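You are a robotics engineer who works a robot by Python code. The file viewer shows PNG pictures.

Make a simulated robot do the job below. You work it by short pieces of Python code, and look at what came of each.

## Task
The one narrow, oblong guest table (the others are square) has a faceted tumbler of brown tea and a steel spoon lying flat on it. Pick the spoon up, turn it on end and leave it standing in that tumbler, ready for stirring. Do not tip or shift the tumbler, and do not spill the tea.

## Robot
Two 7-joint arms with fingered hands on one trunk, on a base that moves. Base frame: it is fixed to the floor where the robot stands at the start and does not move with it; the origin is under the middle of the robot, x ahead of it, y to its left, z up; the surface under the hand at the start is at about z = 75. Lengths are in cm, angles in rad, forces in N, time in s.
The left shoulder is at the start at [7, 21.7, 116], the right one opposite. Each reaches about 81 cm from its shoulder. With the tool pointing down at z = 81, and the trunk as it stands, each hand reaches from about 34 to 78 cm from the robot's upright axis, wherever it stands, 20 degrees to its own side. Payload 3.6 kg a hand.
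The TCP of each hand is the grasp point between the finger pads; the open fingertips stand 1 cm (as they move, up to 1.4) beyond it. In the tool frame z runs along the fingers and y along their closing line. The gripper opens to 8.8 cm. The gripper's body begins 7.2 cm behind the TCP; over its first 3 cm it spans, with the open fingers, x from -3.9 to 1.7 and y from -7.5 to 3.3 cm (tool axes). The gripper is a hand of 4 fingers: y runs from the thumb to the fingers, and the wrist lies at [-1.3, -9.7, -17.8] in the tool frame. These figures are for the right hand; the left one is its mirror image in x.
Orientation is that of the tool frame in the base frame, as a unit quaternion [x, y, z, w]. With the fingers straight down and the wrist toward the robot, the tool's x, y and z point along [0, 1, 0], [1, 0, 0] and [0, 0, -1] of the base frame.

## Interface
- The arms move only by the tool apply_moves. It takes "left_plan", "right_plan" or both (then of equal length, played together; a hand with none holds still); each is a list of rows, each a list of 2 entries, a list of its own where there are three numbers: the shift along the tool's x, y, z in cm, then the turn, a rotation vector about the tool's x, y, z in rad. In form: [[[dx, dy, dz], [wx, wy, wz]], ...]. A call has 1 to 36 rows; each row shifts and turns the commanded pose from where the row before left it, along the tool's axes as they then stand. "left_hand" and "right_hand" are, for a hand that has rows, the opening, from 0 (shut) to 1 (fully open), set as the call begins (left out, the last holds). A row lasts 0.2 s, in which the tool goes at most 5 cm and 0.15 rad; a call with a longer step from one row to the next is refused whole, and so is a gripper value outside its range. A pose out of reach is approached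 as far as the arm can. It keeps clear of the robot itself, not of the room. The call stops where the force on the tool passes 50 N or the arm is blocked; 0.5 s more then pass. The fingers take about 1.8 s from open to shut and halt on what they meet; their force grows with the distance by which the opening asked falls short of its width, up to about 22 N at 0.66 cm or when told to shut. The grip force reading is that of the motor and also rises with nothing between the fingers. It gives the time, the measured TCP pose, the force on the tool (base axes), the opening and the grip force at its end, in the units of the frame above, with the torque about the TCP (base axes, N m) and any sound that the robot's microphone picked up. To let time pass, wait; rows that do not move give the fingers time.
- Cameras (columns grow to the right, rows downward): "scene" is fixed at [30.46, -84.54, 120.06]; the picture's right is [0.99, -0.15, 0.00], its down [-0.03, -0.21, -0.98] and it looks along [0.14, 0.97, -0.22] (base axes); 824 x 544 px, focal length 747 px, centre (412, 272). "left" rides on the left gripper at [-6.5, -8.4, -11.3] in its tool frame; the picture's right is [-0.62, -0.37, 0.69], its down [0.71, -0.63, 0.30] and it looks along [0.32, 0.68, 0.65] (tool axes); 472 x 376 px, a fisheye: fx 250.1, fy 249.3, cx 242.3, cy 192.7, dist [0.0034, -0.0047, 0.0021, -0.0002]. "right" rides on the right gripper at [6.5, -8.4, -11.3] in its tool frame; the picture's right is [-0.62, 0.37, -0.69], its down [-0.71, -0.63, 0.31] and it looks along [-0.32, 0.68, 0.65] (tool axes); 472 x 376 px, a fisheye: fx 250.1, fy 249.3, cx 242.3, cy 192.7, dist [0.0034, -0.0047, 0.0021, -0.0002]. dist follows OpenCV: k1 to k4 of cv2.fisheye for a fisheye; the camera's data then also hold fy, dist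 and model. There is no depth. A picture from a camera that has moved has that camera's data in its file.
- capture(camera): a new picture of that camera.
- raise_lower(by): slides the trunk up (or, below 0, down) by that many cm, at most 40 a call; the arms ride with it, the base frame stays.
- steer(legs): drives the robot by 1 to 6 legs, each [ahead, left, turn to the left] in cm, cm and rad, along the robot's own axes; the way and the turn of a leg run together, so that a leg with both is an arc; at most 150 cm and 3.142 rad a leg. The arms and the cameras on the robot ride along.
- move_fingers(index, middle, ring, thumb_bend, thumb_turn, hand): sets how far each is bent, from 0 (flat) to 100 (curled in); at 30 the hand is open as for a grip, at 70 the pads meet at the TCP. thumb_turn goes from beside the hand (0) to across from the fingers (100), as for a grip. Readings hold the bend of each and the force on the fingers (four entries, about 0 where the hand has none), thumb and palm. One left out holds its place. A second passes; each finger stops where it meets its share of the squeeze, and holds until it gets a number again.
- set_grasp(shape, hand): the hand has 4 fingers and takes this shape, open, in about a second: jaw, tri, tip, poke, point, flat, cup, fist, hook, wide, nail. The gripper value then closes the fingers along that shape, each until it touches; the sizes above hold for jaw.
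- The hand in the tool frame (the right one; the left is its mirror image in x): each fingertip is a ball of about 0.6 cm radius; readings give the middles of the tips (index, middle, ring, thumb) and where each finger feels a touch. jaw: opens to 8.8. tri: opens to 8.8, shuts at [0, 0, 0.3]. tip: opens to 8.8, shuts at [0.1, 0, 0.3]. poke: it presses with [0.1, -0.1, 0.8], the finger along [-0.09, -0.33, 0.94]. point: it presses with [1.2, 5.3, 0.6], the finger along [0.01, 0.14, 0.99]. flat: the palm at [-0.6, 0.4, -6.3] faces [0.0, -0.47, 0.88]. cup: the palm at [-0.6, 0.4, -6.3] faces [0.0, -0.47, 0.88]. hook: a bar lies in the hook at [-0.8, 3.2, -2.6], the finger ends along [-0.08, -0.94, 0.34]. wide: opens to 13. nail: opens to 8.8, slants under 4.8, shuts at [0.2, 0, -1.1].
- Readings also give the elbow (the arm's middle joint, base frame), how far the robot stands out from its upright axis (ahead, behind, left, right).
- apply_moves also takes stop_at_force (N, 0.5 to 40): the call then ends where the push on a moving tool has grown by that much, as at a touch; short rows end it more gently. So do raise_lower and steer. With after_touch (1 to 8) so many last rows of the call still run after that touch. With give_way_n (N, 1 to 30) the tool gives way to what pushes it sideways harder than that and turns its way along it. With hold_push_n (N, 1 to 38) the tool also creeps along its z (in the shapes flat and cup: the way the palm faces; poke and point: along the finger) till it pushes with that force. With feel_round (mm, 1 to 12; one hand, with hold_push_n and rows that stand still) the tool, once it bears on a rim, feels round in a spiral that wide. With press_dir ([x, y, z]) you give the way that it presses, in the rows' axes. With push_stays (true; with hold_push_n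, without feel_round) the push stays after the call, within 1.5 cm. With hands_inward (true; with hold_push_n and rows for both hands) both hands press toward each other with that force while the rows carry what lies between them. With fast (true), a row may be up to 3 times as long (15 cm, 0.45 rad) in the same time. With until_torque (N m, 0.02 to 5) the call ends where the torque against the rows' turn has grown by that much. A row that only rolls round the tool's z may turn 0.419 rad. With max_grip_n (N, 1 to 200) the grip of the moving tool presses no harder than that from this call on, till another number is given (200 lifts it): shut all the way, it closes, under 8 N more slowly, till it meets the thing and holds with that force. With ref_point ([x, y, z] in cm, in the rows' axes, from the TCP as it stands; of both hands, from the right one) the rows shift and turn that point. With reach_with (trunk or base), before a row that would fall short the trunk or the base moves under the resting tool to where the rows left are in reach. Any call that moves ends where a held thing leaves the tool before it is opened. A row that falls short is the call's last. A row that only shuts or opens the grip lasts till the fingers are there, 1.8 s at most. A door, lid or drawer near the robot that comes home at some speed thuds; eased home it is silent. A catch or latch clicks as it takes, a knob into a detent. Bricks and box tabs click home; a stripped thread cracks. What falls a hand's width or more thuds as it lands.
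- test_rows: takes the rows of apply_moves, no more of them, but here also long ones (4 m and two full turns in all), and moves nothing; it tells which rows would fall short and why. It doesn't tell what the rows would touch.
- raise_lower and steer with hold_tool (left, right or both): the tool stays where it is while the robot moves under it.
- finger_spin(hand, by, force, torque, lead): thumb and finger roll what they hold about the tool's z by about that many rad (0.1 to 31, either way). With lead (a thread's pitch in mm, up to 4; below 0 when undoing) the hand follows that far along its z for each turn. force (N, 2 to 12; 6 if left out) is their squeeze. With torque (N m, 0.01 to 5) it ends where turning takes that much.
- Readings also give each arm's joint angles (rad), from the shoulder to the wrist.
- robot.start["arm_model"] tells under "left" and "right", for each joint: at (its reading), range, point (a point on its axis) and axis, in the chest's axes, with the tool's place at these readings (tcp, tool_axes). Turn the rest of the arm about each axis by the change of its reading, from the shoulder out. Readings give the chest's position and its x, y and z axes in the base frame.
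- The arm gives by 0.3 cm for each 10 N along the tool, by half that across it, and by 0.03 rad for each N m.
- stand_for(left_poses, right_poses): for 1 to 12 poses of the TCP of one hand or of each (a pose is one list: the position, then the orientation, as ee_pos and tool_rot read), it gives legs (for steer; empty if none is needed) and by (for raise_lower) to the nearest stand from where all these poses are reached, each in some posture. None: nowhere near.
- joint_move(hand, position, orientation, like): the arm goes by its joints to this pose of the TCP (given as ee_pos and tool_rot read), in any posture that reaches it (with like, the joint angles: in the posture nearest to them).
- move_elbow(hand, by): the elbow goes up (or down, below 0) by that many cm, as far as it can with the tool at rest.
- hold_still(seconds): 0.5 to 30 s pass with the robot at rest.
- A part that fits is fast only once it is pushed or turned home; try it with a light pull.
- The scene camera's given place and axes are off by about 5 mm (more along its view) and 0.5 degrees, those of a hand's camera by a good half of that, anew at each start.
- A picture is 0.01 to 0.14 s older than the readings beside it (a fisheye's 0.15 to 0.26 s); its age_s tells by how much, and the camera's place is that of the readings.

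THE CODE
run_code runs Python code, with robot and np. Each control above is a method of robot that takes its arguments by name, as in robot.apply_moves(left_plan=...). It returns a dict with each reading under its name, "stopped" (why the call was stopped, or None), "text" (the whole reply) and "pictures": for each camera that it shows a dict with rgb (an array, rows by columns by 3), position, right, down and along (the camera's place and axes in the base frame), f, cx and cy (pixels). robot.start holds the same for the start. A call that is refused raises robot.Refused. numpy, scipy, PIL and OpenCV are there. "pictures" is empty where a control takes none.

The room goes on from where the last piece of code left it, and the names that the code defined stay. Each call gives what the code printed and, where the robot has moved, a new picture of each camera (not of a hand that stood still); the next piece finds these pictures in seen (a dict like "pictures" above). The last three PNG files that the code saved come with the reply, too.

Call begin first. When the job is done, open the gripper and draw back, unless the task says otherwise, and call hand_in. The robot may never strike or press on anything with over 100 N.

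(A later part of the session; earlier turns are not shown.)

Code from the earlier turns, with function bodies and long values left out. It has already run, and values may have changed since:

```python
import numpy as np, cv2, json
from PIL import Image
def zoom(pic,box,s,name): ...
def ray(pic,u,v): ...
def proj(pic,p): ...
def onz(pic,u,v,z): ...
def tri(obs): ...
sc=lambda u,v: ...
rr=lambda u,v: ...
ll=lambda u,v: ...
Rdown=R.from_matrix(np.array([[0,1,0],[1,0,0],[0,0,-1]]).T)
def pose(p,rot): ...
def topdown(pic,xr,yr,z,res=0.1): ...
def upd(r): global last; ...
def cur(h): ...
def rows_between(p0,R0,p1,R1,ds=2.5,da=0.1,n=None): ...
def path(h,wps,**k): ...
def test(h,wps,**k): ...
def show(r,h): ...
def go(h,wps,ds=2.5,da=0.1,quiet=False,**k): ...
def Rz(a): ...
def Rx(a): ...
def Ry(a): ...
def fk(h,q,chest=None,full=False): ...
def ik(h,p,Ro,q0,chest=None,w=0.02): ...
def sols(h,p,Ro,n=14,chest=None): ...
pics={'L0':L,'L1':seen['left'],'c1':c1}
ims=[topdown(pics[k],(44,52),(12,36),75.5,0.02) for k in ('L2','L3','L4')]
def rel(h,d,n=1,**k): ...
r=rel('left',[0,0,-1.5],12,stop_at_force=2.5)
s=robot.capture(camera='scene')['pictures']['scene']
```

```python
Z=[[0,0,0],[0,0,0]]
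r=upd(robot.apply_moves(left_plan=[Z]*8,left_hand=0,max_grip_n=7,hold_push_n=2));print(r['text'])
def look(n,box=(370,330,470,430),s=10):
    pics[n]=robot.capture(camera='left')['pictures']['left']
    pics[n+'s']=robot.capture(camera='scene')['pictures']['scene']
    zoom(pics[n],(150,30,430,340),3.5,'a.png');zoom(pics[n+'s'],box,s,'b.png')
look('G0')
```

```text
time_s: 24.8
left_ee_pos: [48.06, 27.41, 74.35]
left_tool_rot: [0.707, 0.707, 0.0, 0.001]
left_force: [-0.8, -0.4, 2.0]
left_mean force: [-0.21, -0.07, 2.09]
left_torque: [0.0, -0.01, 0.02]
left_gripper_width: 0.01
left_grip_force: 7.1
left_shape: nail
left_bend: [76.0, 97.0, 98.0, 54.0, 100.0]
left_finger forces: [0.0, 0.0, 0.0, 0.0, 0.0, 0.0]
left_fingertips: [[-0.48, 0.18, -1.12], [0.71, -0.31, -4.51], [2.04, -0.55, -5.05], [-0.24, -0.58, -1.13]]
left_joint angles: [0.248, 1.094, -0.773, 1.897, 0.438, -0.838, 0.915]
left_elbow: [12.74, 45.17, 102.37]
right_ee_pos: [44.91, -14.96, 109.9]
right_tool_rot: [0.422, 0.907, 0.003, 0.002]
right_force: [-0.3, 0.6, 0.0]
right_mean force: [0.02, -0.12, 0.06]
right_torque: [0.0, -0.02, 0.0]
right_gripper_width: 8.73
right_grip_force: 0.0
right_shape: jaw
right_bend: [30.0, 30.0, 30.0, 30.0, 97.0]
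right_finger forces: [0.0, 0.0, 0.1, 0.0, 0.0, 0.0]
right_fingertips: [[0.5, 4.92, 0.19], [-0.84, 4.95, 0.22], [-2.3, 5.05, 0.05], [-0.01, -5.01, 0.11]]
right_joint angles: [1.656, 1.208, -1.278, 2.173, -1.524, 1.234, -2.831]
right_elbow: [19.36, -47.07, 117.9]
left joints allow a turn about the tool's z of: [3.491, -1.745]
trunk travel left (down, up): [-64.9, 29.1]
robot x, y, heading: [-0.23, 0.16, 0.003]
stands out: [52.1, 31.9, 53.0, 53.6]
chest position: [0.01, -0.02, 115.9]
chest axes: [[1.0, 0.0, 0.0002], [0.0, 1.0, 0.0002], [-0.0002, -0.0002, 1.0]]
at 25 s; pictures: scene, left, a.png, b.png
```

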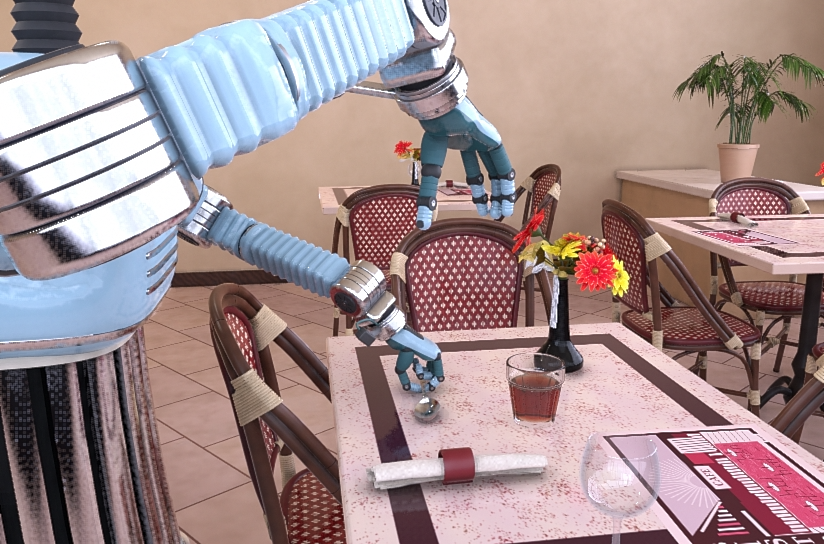

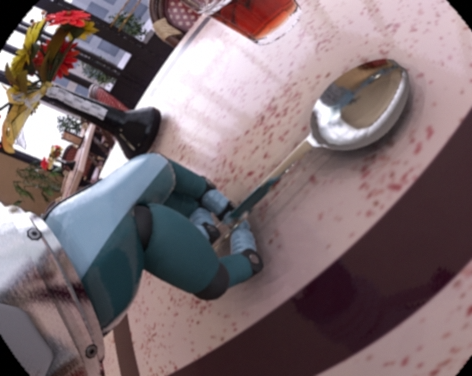

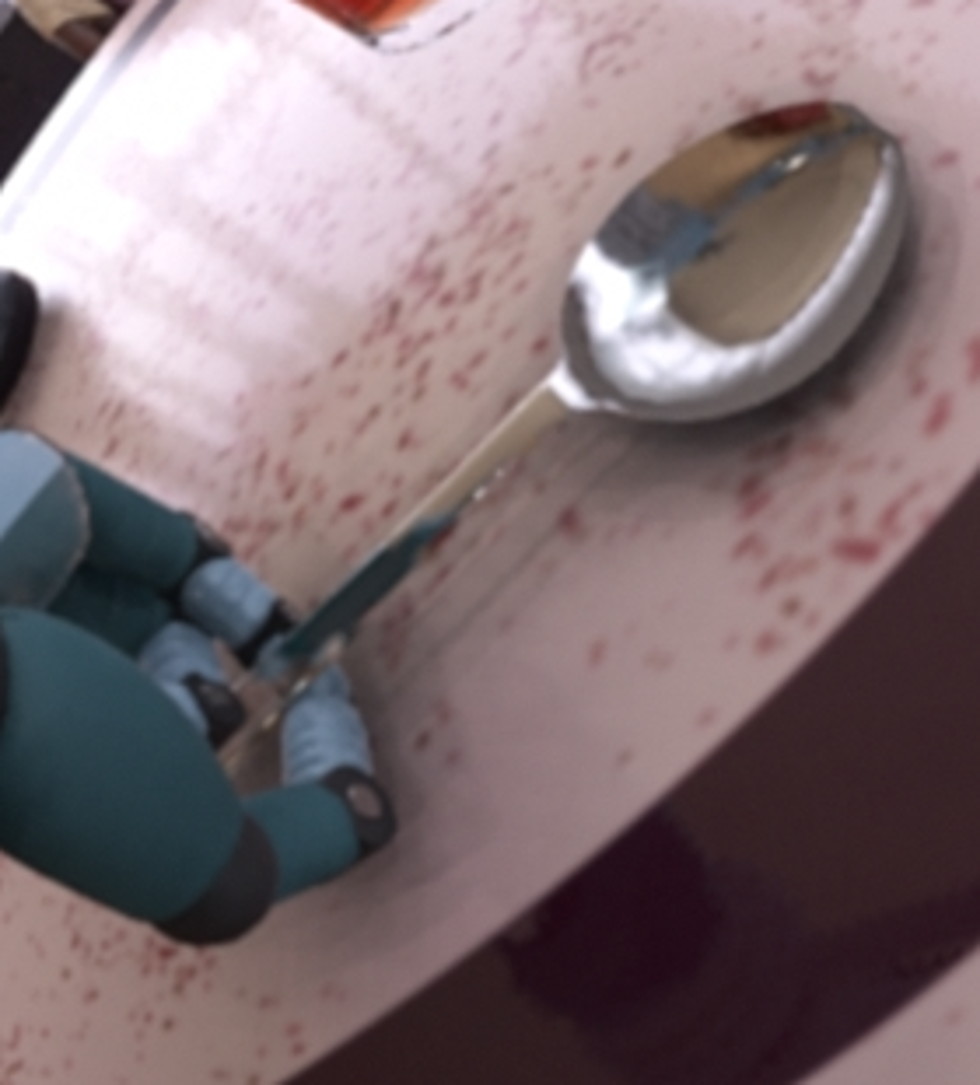

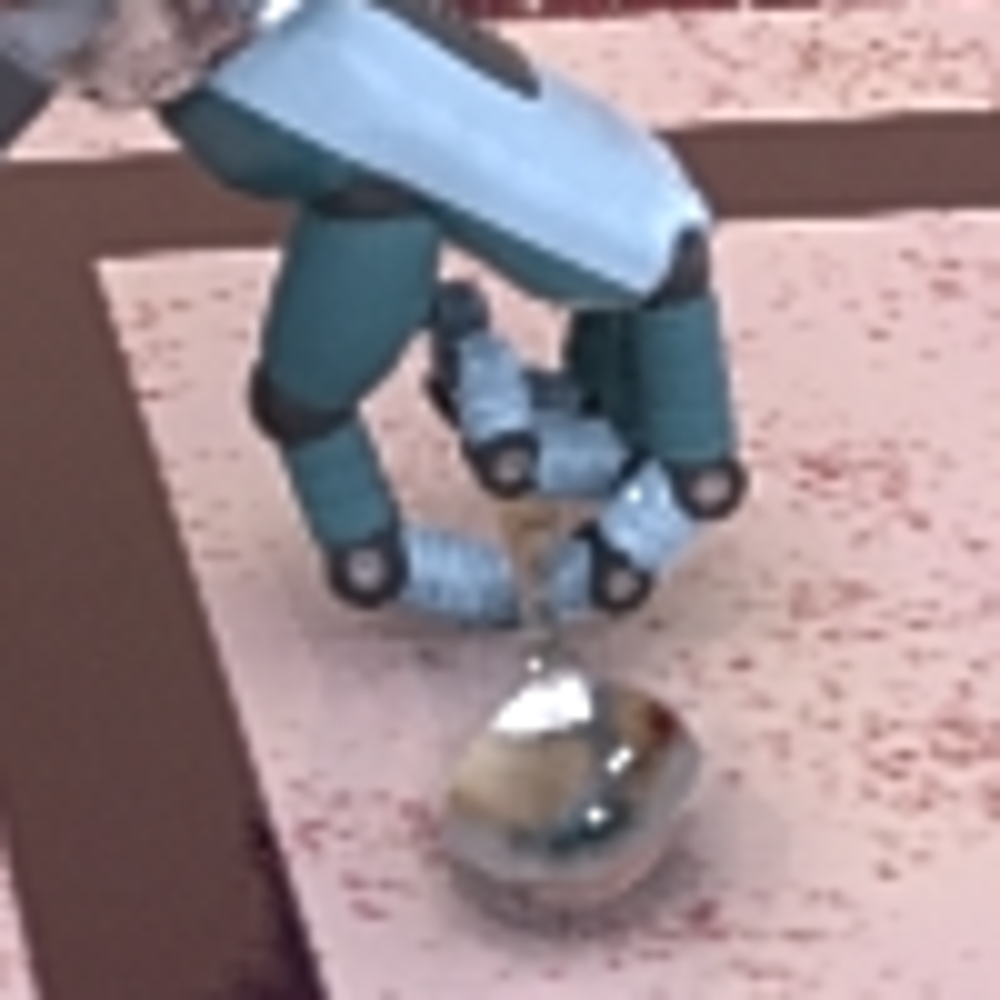

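```python
for o in (0.06,0.12,0.2,0.32):
    r=upd(robot.apply_moves(left_plan=[Z]*2,left_hand=o))
r=rel('left',[0,0,5.5],8);show(r,'left')
pics['L7']=robot.capture(camera='left')['pictures']['left']
r=rel('left',[0,0,2],2)
r=upd(robot.set_grasp(shape='tri',hand='left'));show(r,'left')
for o in (0.3,0.12):
    r=upd(robot.apply_moves(left_plan=[Z]*6,left_hand=o));print(o,r['left_gripper_width'],r['left_fingertips'],r['left_bend'])
look('T0',(370,300,470,430),8)
Image.fromarray(np.vstack([topdown(pics[k],(44,52),(12,36),75.5,0.02) for k in ('L2','L7','T0')])).save('c.png')
```

```text
stopped None t 31.5
  ee_pos [48.1, 27.36, 79.94]
  tool_rot [0.707, 0.707, 0.0, 0.001]
  force [0.1, 0.3, -0.2]
  torque [0.01, 0.04, 0.01]
  gripper_width 2.81
  grip_force 0.0
  finger forces [0.0, 0.0, 0.0, 0.0, 0.1, 0.0]
  fingertips [[-0.1, 2.03, -0.99], [0.74, -0.21, -4.0], [2.16, -0.59, -4.57], [-0.17, -2.03, -1.17]]
  joint angles [0.284, 1.19, -0.716, 2.025, 0.557, -0.929, 0.899]
  elbow [12.33, 46.59, 104.95]
stopped None t 33.2
  ee_pos [48.08, 27.14, 81.91]
  tool_rot [0.707, 0.707, 0.0, 0.001]
  force [-0.3, -0.5, -0.2]
  torque [-0.01, 0.02, 0.0]
  gripper_width 8.1
  grip_force 0.0
  finger forces [0.1, 0.1, 0.1, 0.0, 0.1, 0.0]
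  fingertips [[-0.52, 4.68, 0.33], [0.8, 4.55, 0.35], [2.16, -0.59, -4.57], [-0.06, -4.88, 0.21]]
  joint angles [0.304, 1.218, -0.693, 2.065, 0.602, -0.963, 0.892]
  elbow [12.53, 47.11, 105.5]
0.3 2.68 [[-0.71, 1.86, 0.32], [0.68, 1.95, 0.23], [2.16, -0.59, -4.57], [0.0, -2.01, 0.24]] [58.0, 58.0, 95.0, 58.0, 100.0]
0.12 0.96 [[-0.72, 1.11, 0.37], [0.77, 1.05, 0.39], [2.16, -0.59, -4.57], [0.0, -1.22, 0.28]] [64.0, 65.0, 95.0, 66.0, 100.0]
at 38 s; pictures: scene, left, a.png, b.png, c.png
```

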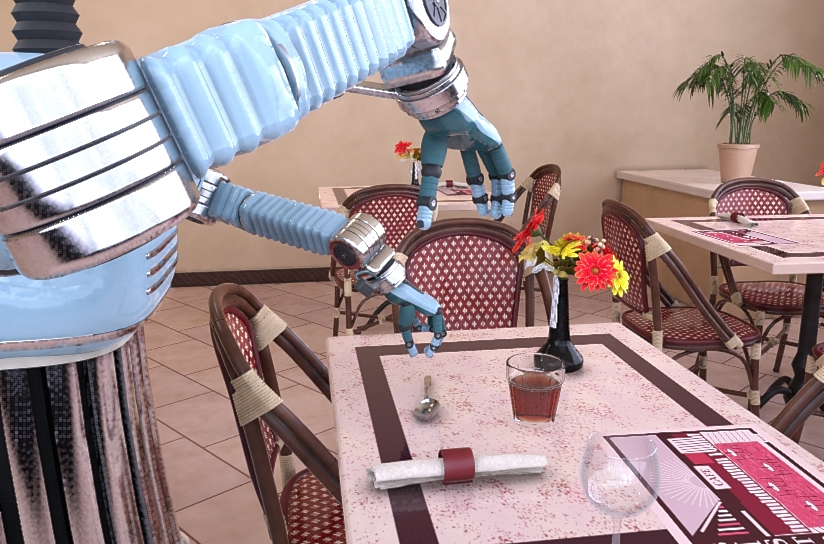

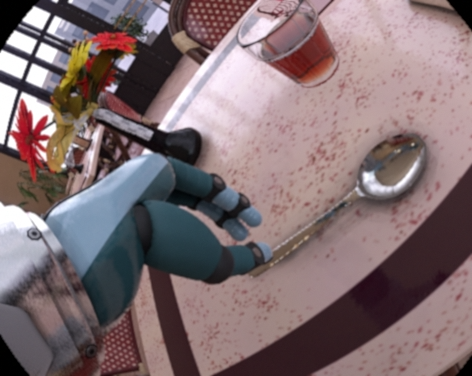

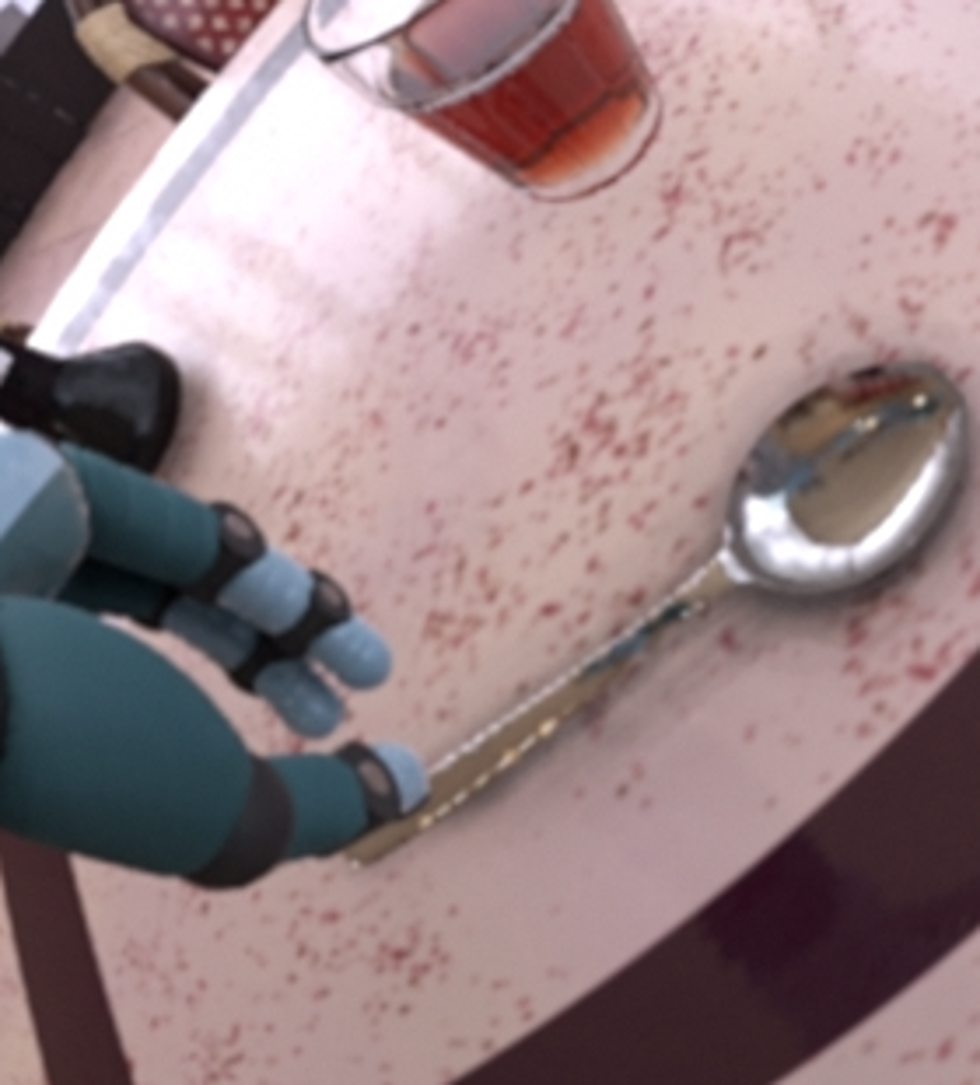

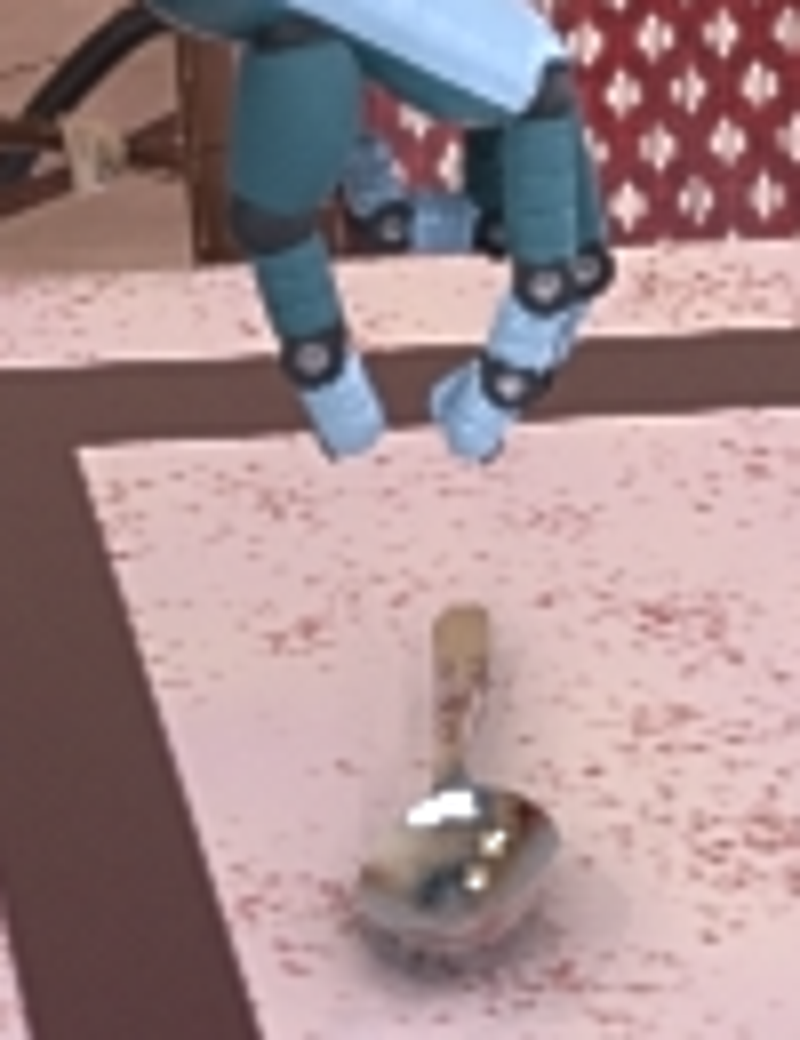

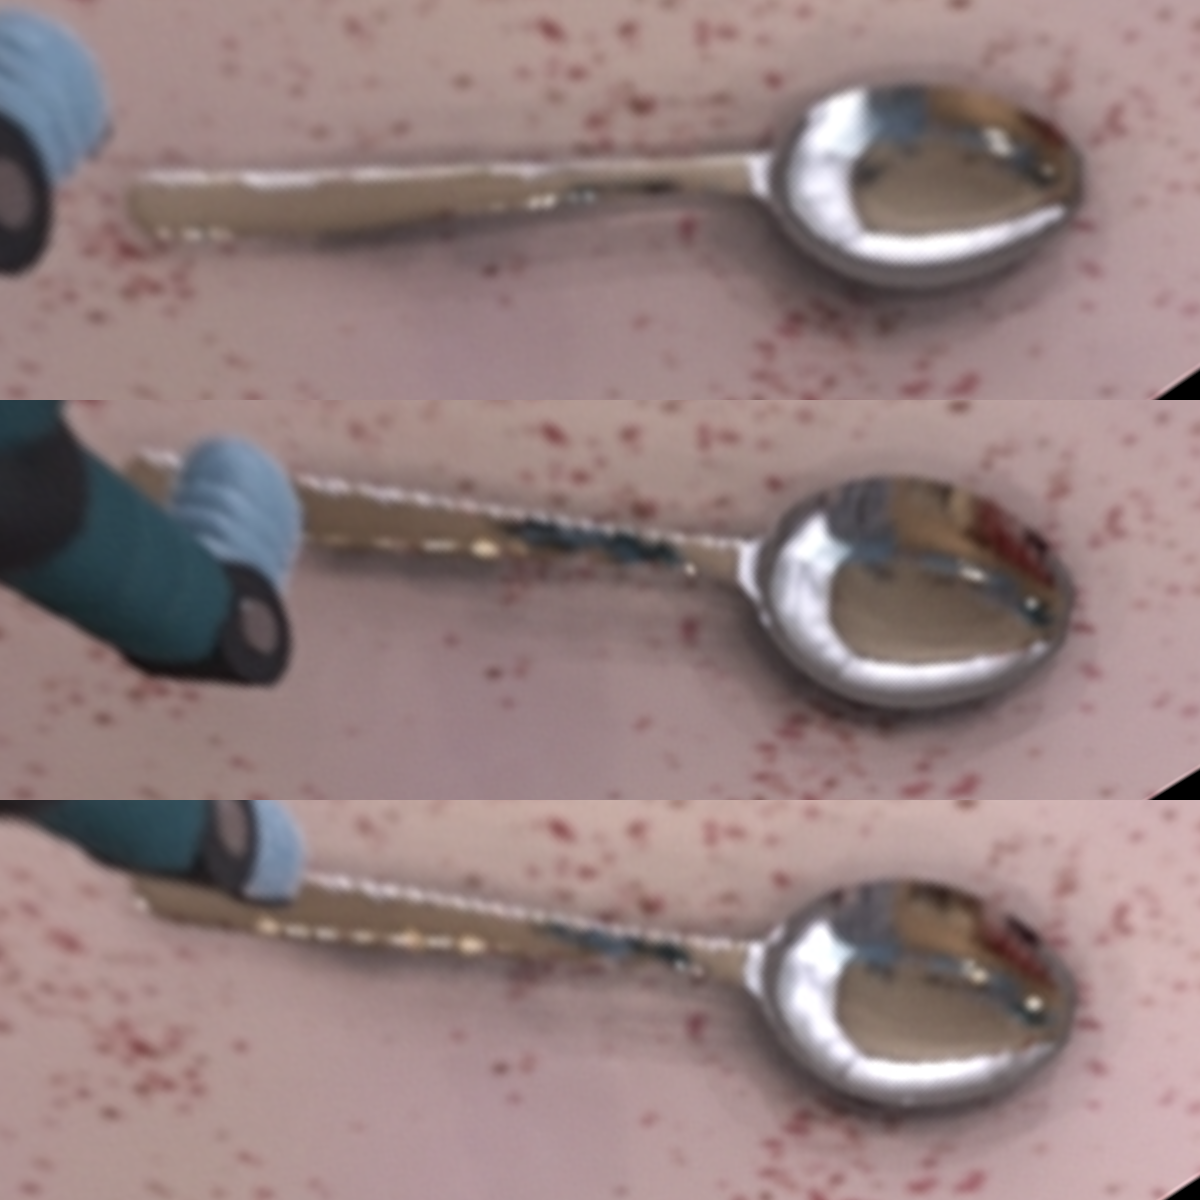

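```python
r=go('left',[([54,32,83],Ry(0.25)*Rdown)],quiet=True)
pics['M1']=robot.capture(camera='left')['pictures']['left']
r=go('left',[([48,32,82],Rdown),([45,33,79],Rdown)],quiet=True)
pics['M2']=robot.capture(camera='left')['pictures']['left']
Image.fromarray(np.vstack([topdown(pics[k],(45,53),(12,36),75.0,0.02) for k in ('M1','M2')])).save('a.png')
s=robot.capture(camera='scene')['pictures']['scene']
zoom(s,(395,365,460,430),14,'b.png')
print(pics['M1']['position'],pics['M2']['position'])
```

```text
[48.76 25.62 95.94] [36.41 26.68 90.42]
at 41 s; pictures: scene, left, a.png, b.png
```

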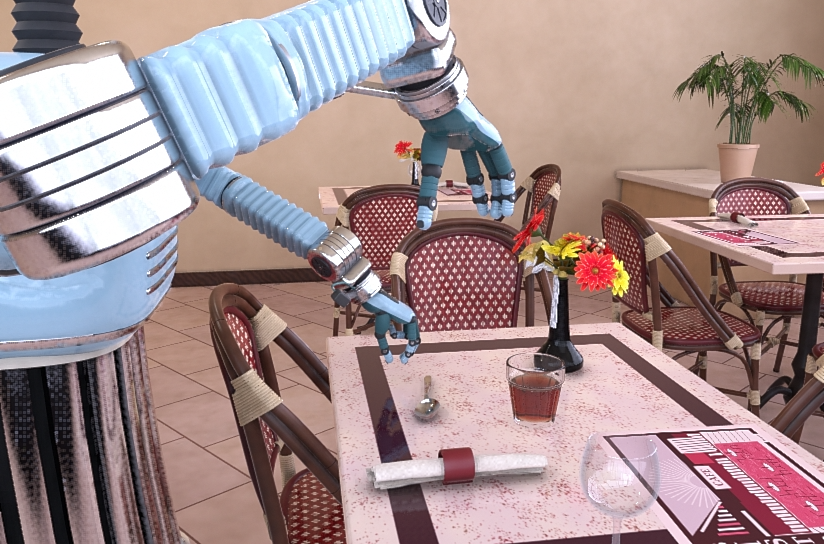

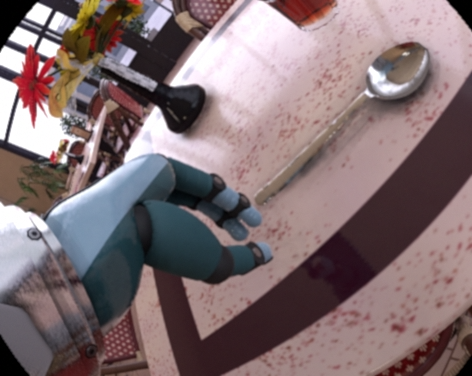

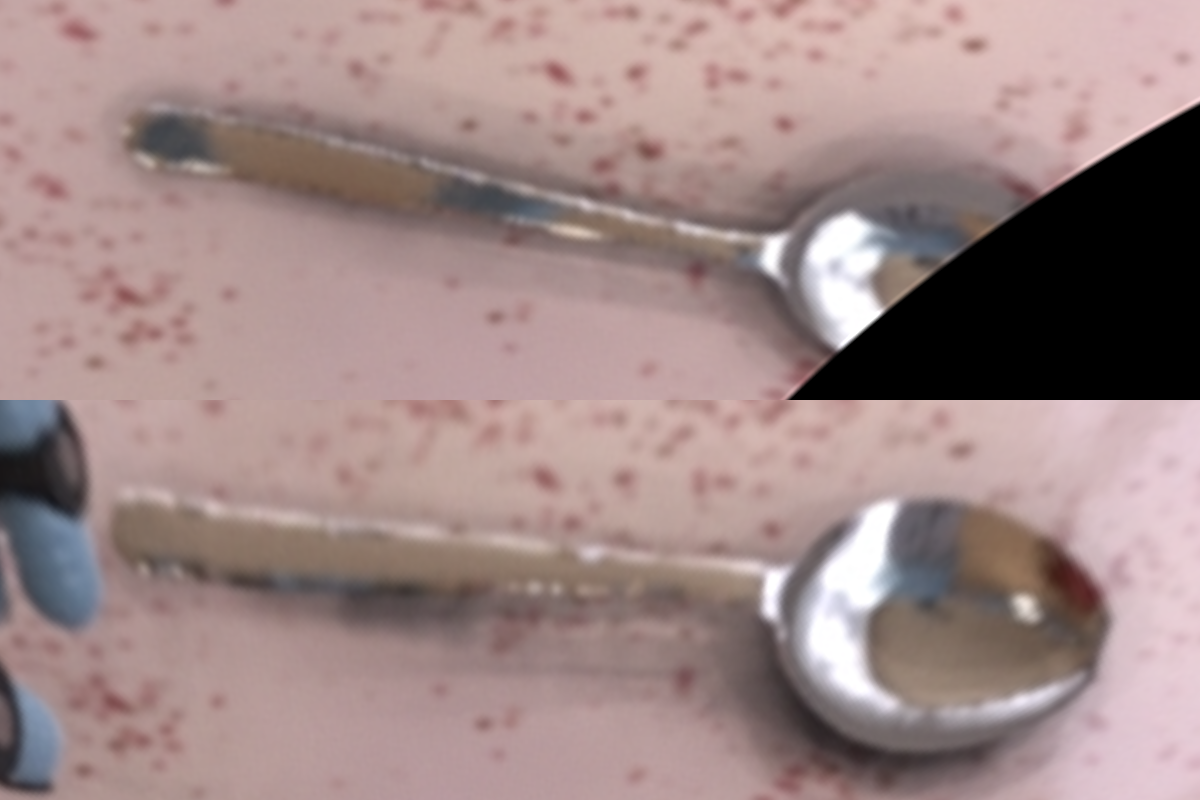

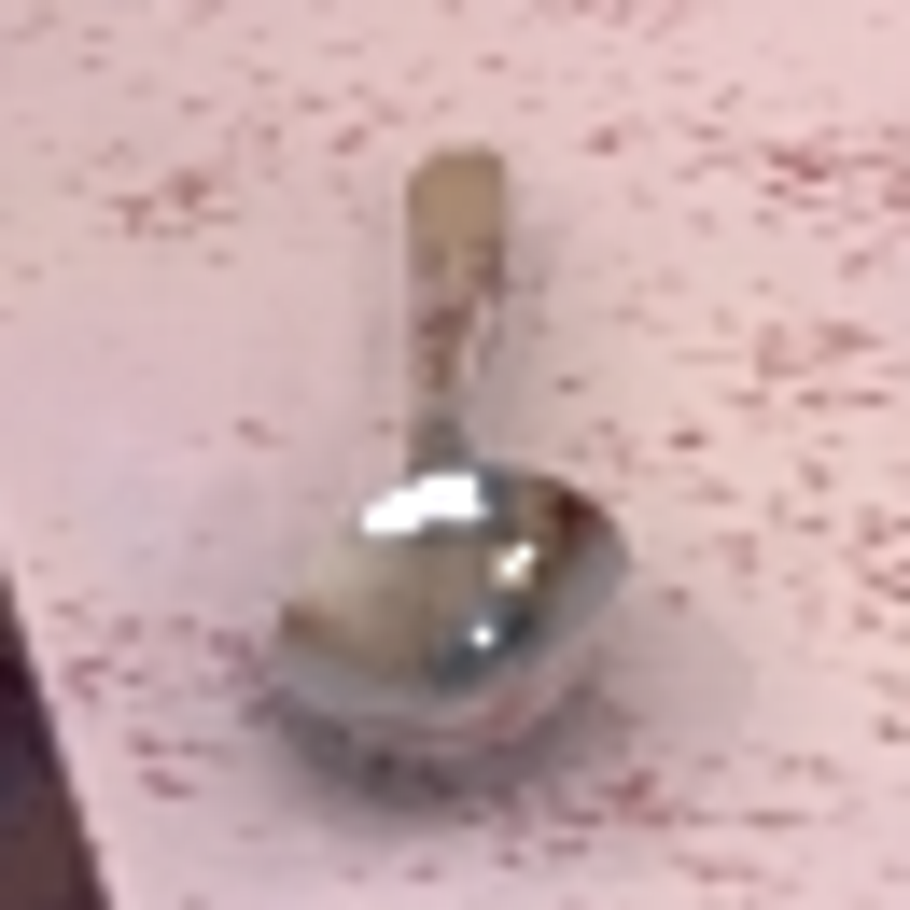

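```python
Rg=Rz(-0.2)*Rx(-0.13)*Rdown
r=go('left',[([45,32,82],Rdown),([49.3,27.2,80],Rg)],left_hand=0.3,quiet=True)
r=go('left',[([49.3,27.2,77.0],Rg)],ds=0.7,stop_at_force=3)
p,_=cur('left')
r=rel('left',[49.3-p[0],27.2-p[1],-0.2],2,stop_at_force=3)
r=rel('left',[0,0,-1.2],12,stop_at_force=2.5);show(r,'left')
look('T1',(385,350,465,430),12)
```

```text
stopped None t 43.8
  ee_pos [49.07, 27.1, 77.2]
  tool_rot [0.773, 0.631, -0.05, 0.041]
  force [-0.2, 0.0, -0.2]
  torque [0.0, 0.02, 0.0]
  gripper_width 2.47
  grip_force 0.2
  finger forces [0.0, 0.0, 0.1, 0.1, 0.0, 0.1]
  fingertips [[-0.66, 1.91, 0.37], [0.68, 1.86, 0.38], [2.16, -0.59, -4.57], [0.04, -2.02, 0.38]]
  joint angles [0.272, 1.159, -0.709, 1.848, 0.89, -0.677, 0.485]
  elbow [12.62, 46.37, 104.06]
stopped stopped in row 12 (left hand): the force on the tool changed by as much as was asked; the commanded pose now lies on the row's line, as far along as the tool got t 47.5
  ee_pos [49.49, 27.18, 76.0]
  tool_rot [0.772, 0.632, -0.048, 0.041]
  force [-0.6, -0.2, 1.0]
  torque [0.05, 0.0, 0.0]
  gripper_width 2.47
  grip_force 0.1
  finger forces [0.0, 1.1, 0.0, 0.0, 0.0, 0.0]
  fingertips [[-0.66, 1.91, 0.37], [0.68, 1.86, 0.38], [2.16, -0.59, -4.57], [0.04, -2.02, 0.38]]
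  joint angles [0.298, 1.138, -0.75, 1.808, 0.88, -0.651, 0.48]
  elbow [13.04, 45.96, 103.87]
at 47 s; pictures: scene, left, a.png, b.png
```

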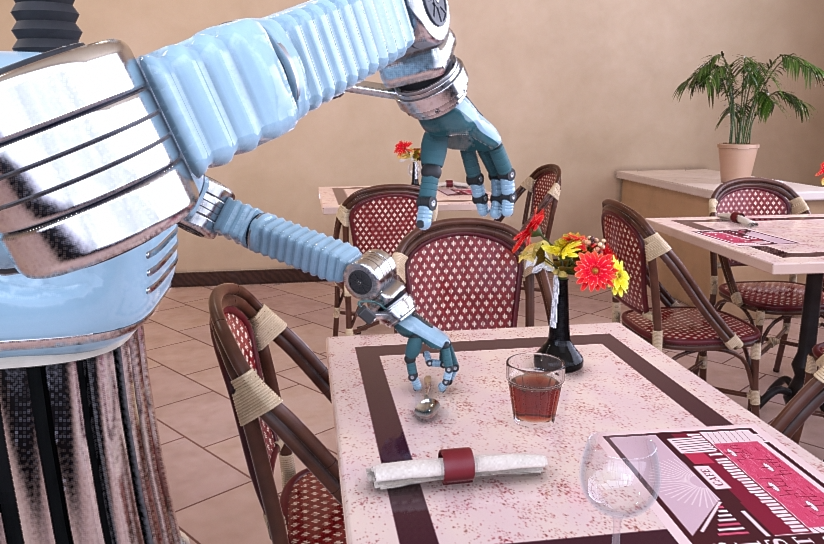

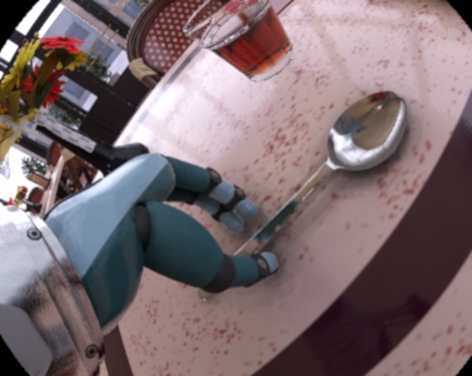

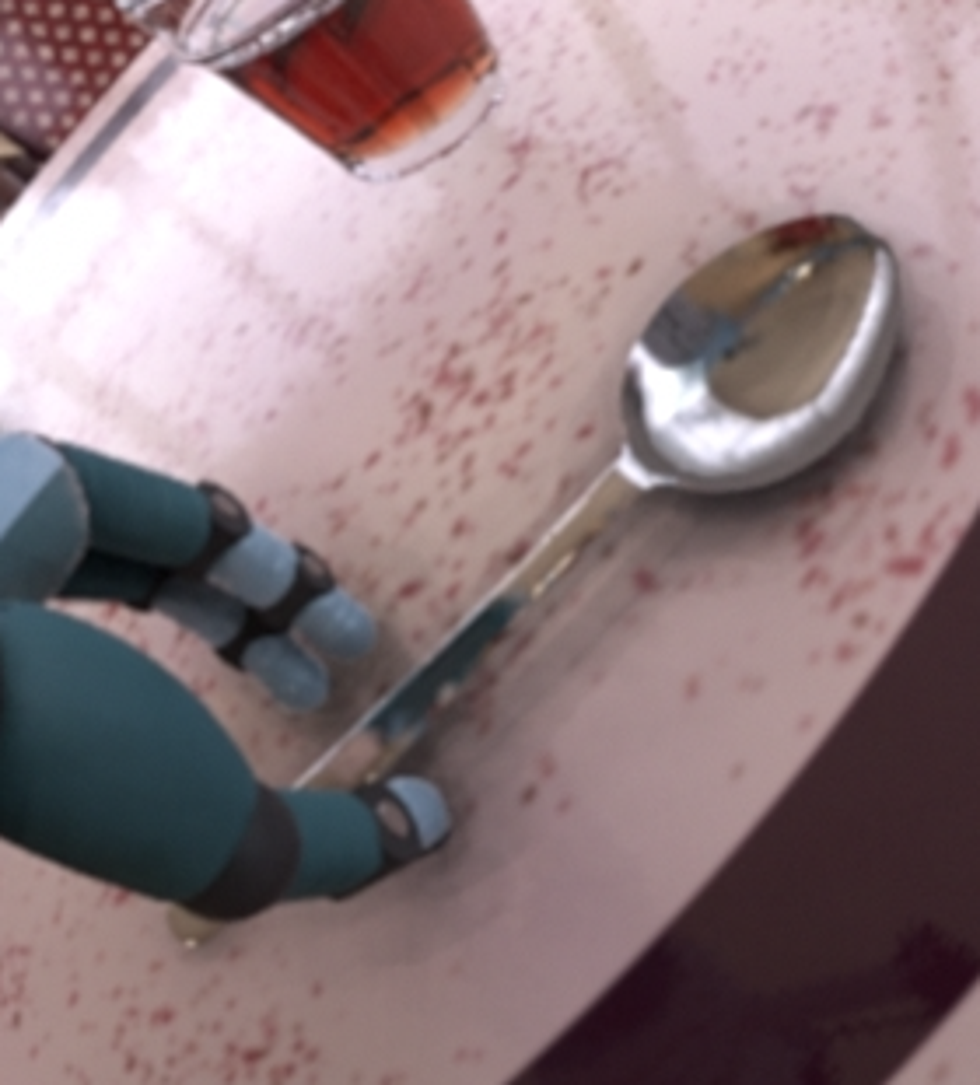

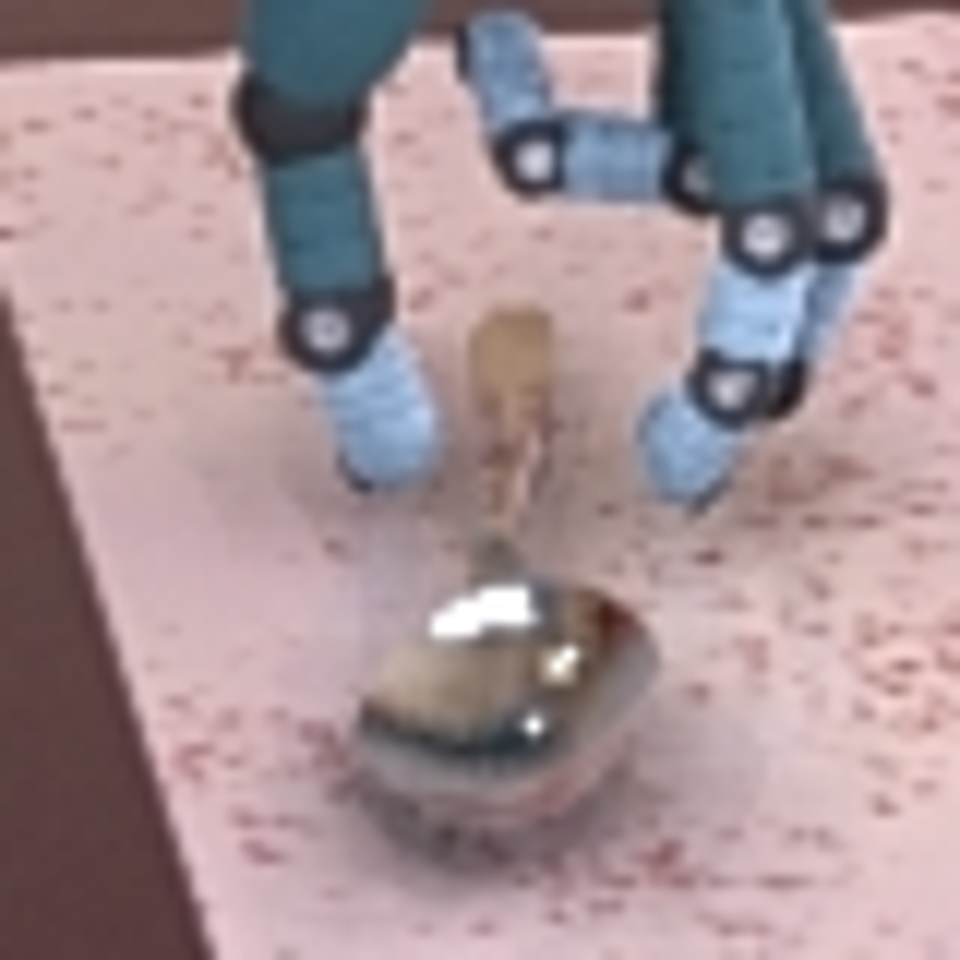

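```python
p,Rk=cur('left')
d=Rk.inv().apply([-0.30,0.06,0.16])
r=upd(robot.apply_moves(left_plan=[[list(d/2),[-0.03,0,0]]]*2+[Z]*2));show(r,'left')
r=upd(robot.apply_moves(left_plan=[Z]*8,left_hand=0,max_grip_n=6));print(r['text'])
look('T2',(385,350,465,430),12)
```

```text
stopped None t 48.4
  ee_pos [49.07, 27.25, 76.22]
  tool_rot [0.771, 0.633, -0.032, 0.066]
  force [0.4, -0.2, 0.2]
  torque [0.0, -0.01, 0.02]
  gripper_width 2.55
  grip_force 0.0
  finger forces [0.0, 0.0, 0.0, 0.0, 0.0, 0.0]
  fingertips [[-0.66, 1.91, 0.37], [0.73, 1.94, 0.41], [2.16, -0.59, -4.57], [0.04, -2.02, 0.38]]
  joint angles [0.232, 1.175, -0.724, 1.85, 0.801, -0.569, 0.562]
  elbow [12.21, 46.47, 104.34]
time_s: 50.8
left_ee_pos: [48.98, 27.24, 76.44]
left_tool_rot: [0.771, 0.633, -0.032, 0.066]
left_force: [-0.3, 0.2, 3.1]
left_mean force: [-0.1, 0.29, 1.67]
left_torque: [-0.01, 0.07, 0.01]
left_gripper_width: 0.19
left_grip_force: 5.8
left_shape: tri
left_bend: [69.0, 69.0, 100.0, 68.0, 100.0]
left_finger forces: [2.7, 2.6, 0.1, 0.0, 6.3, 0.0]
left_fingertips: [[-0.66, 0.56, 0.3], [0.67, 0.78, 0.24], [2.08, -0.51, -5.34], [-0.07, -0.98, 0.28]]
left_touch: [[-0.77, 0.12, 0.52], [0.7, 0.21, 0.53], -, [-0.04, -0.75, 0.62]]
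left_joint angles: [0.234, 1.176, -0.724, 1.85, 0.803, -0.569, 0.56]
left_elbow: [12.1, 46.63, 104.51]
right_ee_pos: [44.92, -14.95, 109.9]
right_tool_rot: [0.422, 0.907, 0.003, 0.002]
right_force: [0.1, -1.0, 0.1]
right_mean force: [0.21, 0.08, 0.07]
right_torque: [0.02, 0.02, -0.02]
right_gripper_width: 8.73
right_grip_force: 0.1
right_shape: jaw
right_bend: [30.0, 30.0, 30.0, 30.0, 97.0]
right_finger forces: [0.1, 0.0, 0.1, 0.0, 0.0, 0.1]
right_fingertips: [[0.5, 4.92, 0.19], [-0.84, 4.95, 0.22], [-2.3, 5.05, 0.05], [-0.01, -5.01, 0.11]]
right_joint angles: [1.655, 1.208, -1.278, 2.173, -1.525, 1.232, -2.831]
right_elbow: [19.2, -46.63, 118.01]
left joints allow a turn about the tool's z of: [0.175, -2.793]
trunk travel left (down, up): [-65.0, 29.0]
robot x, y, heading: [-0.23, 0.16, 0.003]
stands out: [53.2, 31.9, 54.0, 53.6]
chest position: [-0.01, -0.03, 115.98]
chest axes: [[1.0, 0.0, 0.0004], [0.0, 1.0, 0.0001], [-0.0004, -0.0001, 1.0]]
at 51 s; pictures: scene, left, a.png, b.png
```

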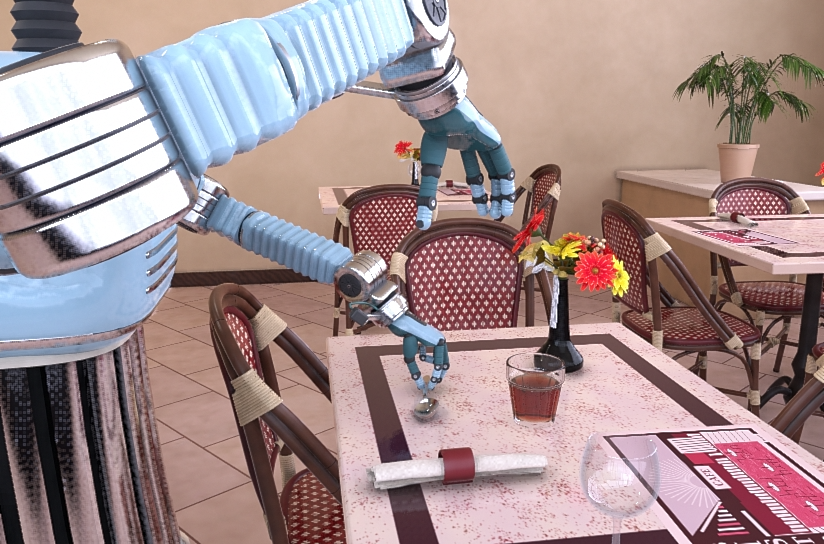

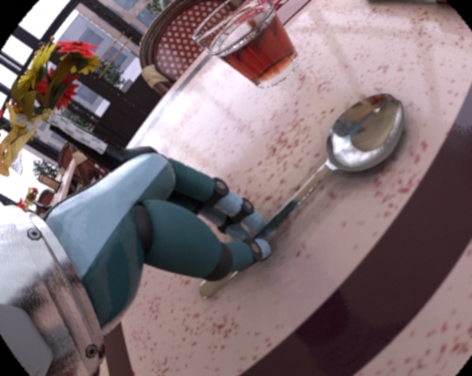

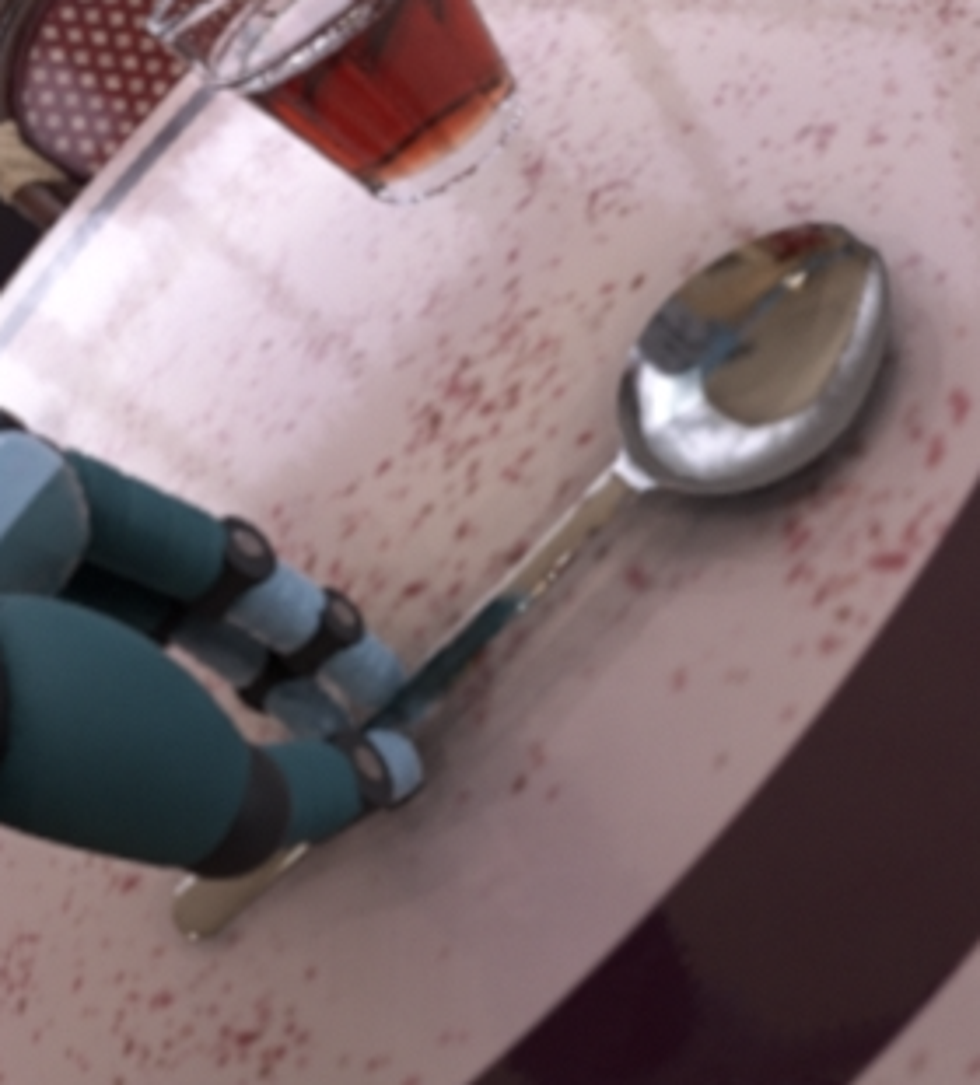

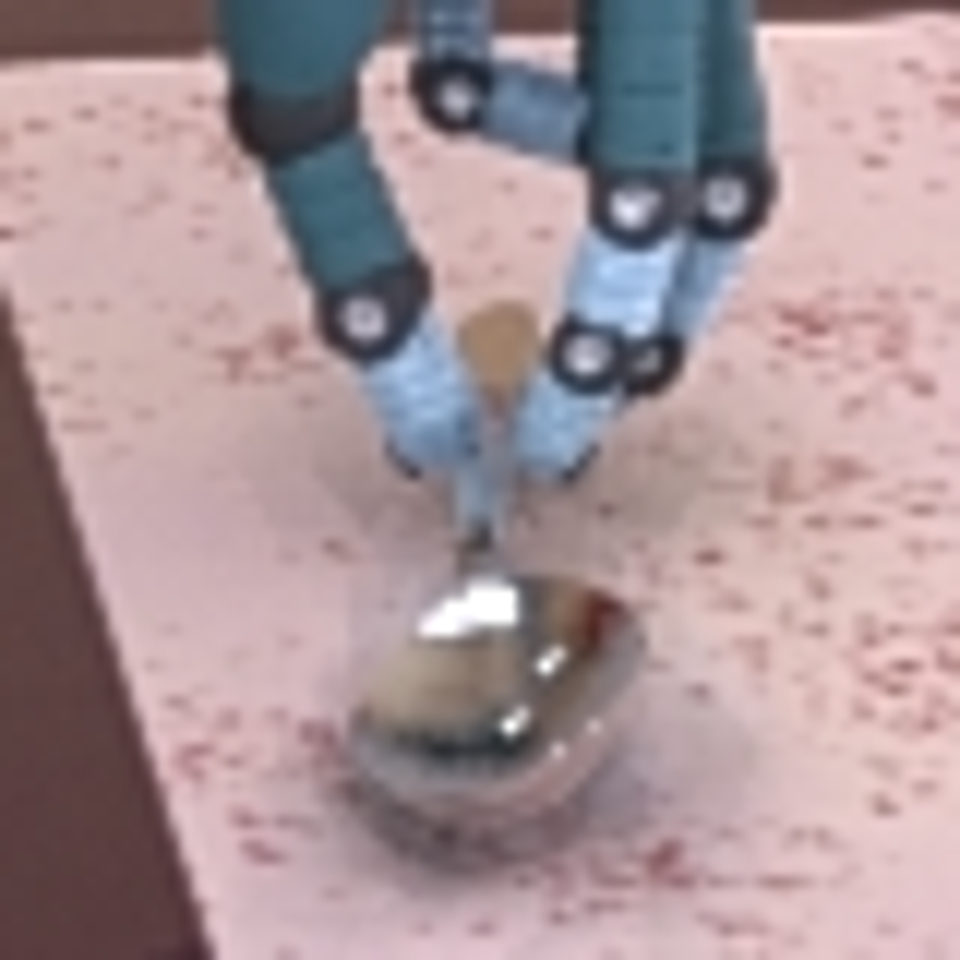

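```python
r=upd(robot.apply_moves(left_plan=[Z]*4,left_hand=0.24));show(r,'left')
r=rel('left',[0.0,-0.1,-0.7],8,stop_at_force=2);show(r,'left')
look('T3',(385,350,465,430),12)
```

```text
stopped None t 52.8
  ee_pos [49.07, 27.19, 76.19]
  tool_rot [0.77, 0.634, -0.032, 0.065]
  force [-0.5, -0.7, 0.2]
  torque [-0.01, 0.03, 0.01]
  gripper_width 2.06
  grip_force 0.0
  finger forces [0.0, 0.1, 0.1, 0.1, 0.1, 0.1]
  fingertips [[-0.81, 1.81, 0.43], [0.72, 1.69, 0.31], [2.18, -0.64, -4.74], [0.01, -1.85, 0.29]]
  joint angles [0.232, 1.173, -0.724, 1.848, 0.801, -0.567, 0.56]
  elbow [12.04, 46.5, 104.46]
stopped stopped in row 4 (left hand): the force on the tool changed by as much as was asked; the commanded pose now lies on the row's line, as far along as the tool got t 54.2
  ee_pos [49.17, 27.32, 76.09]
  tool_rot [0.77, 0.634, -0.032, 0.065]
  force [0.8, -0.5, -0.2]
  torque [0.02, -0.02, -0.01]
  gripper_width 2.07
  grip_force 0.1
  finger forces [0.0, 0.0, 0.0, 0.0, 0.2, 0.0]
  fingertips [[-0.81, 1.81, 0.43], [0.72, 1.69, 0.31], [2.18, -0.64, -4.74], [0.01, -1.85, 0.29]]
  joint angles [0.236, 1.168, -0.728, 1.841, 0.803, -0.569, 0.555]
  elbow [12.05, 46.24, 104.09]
at 54 s; pictures: scene, left, a.png, b.png
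```

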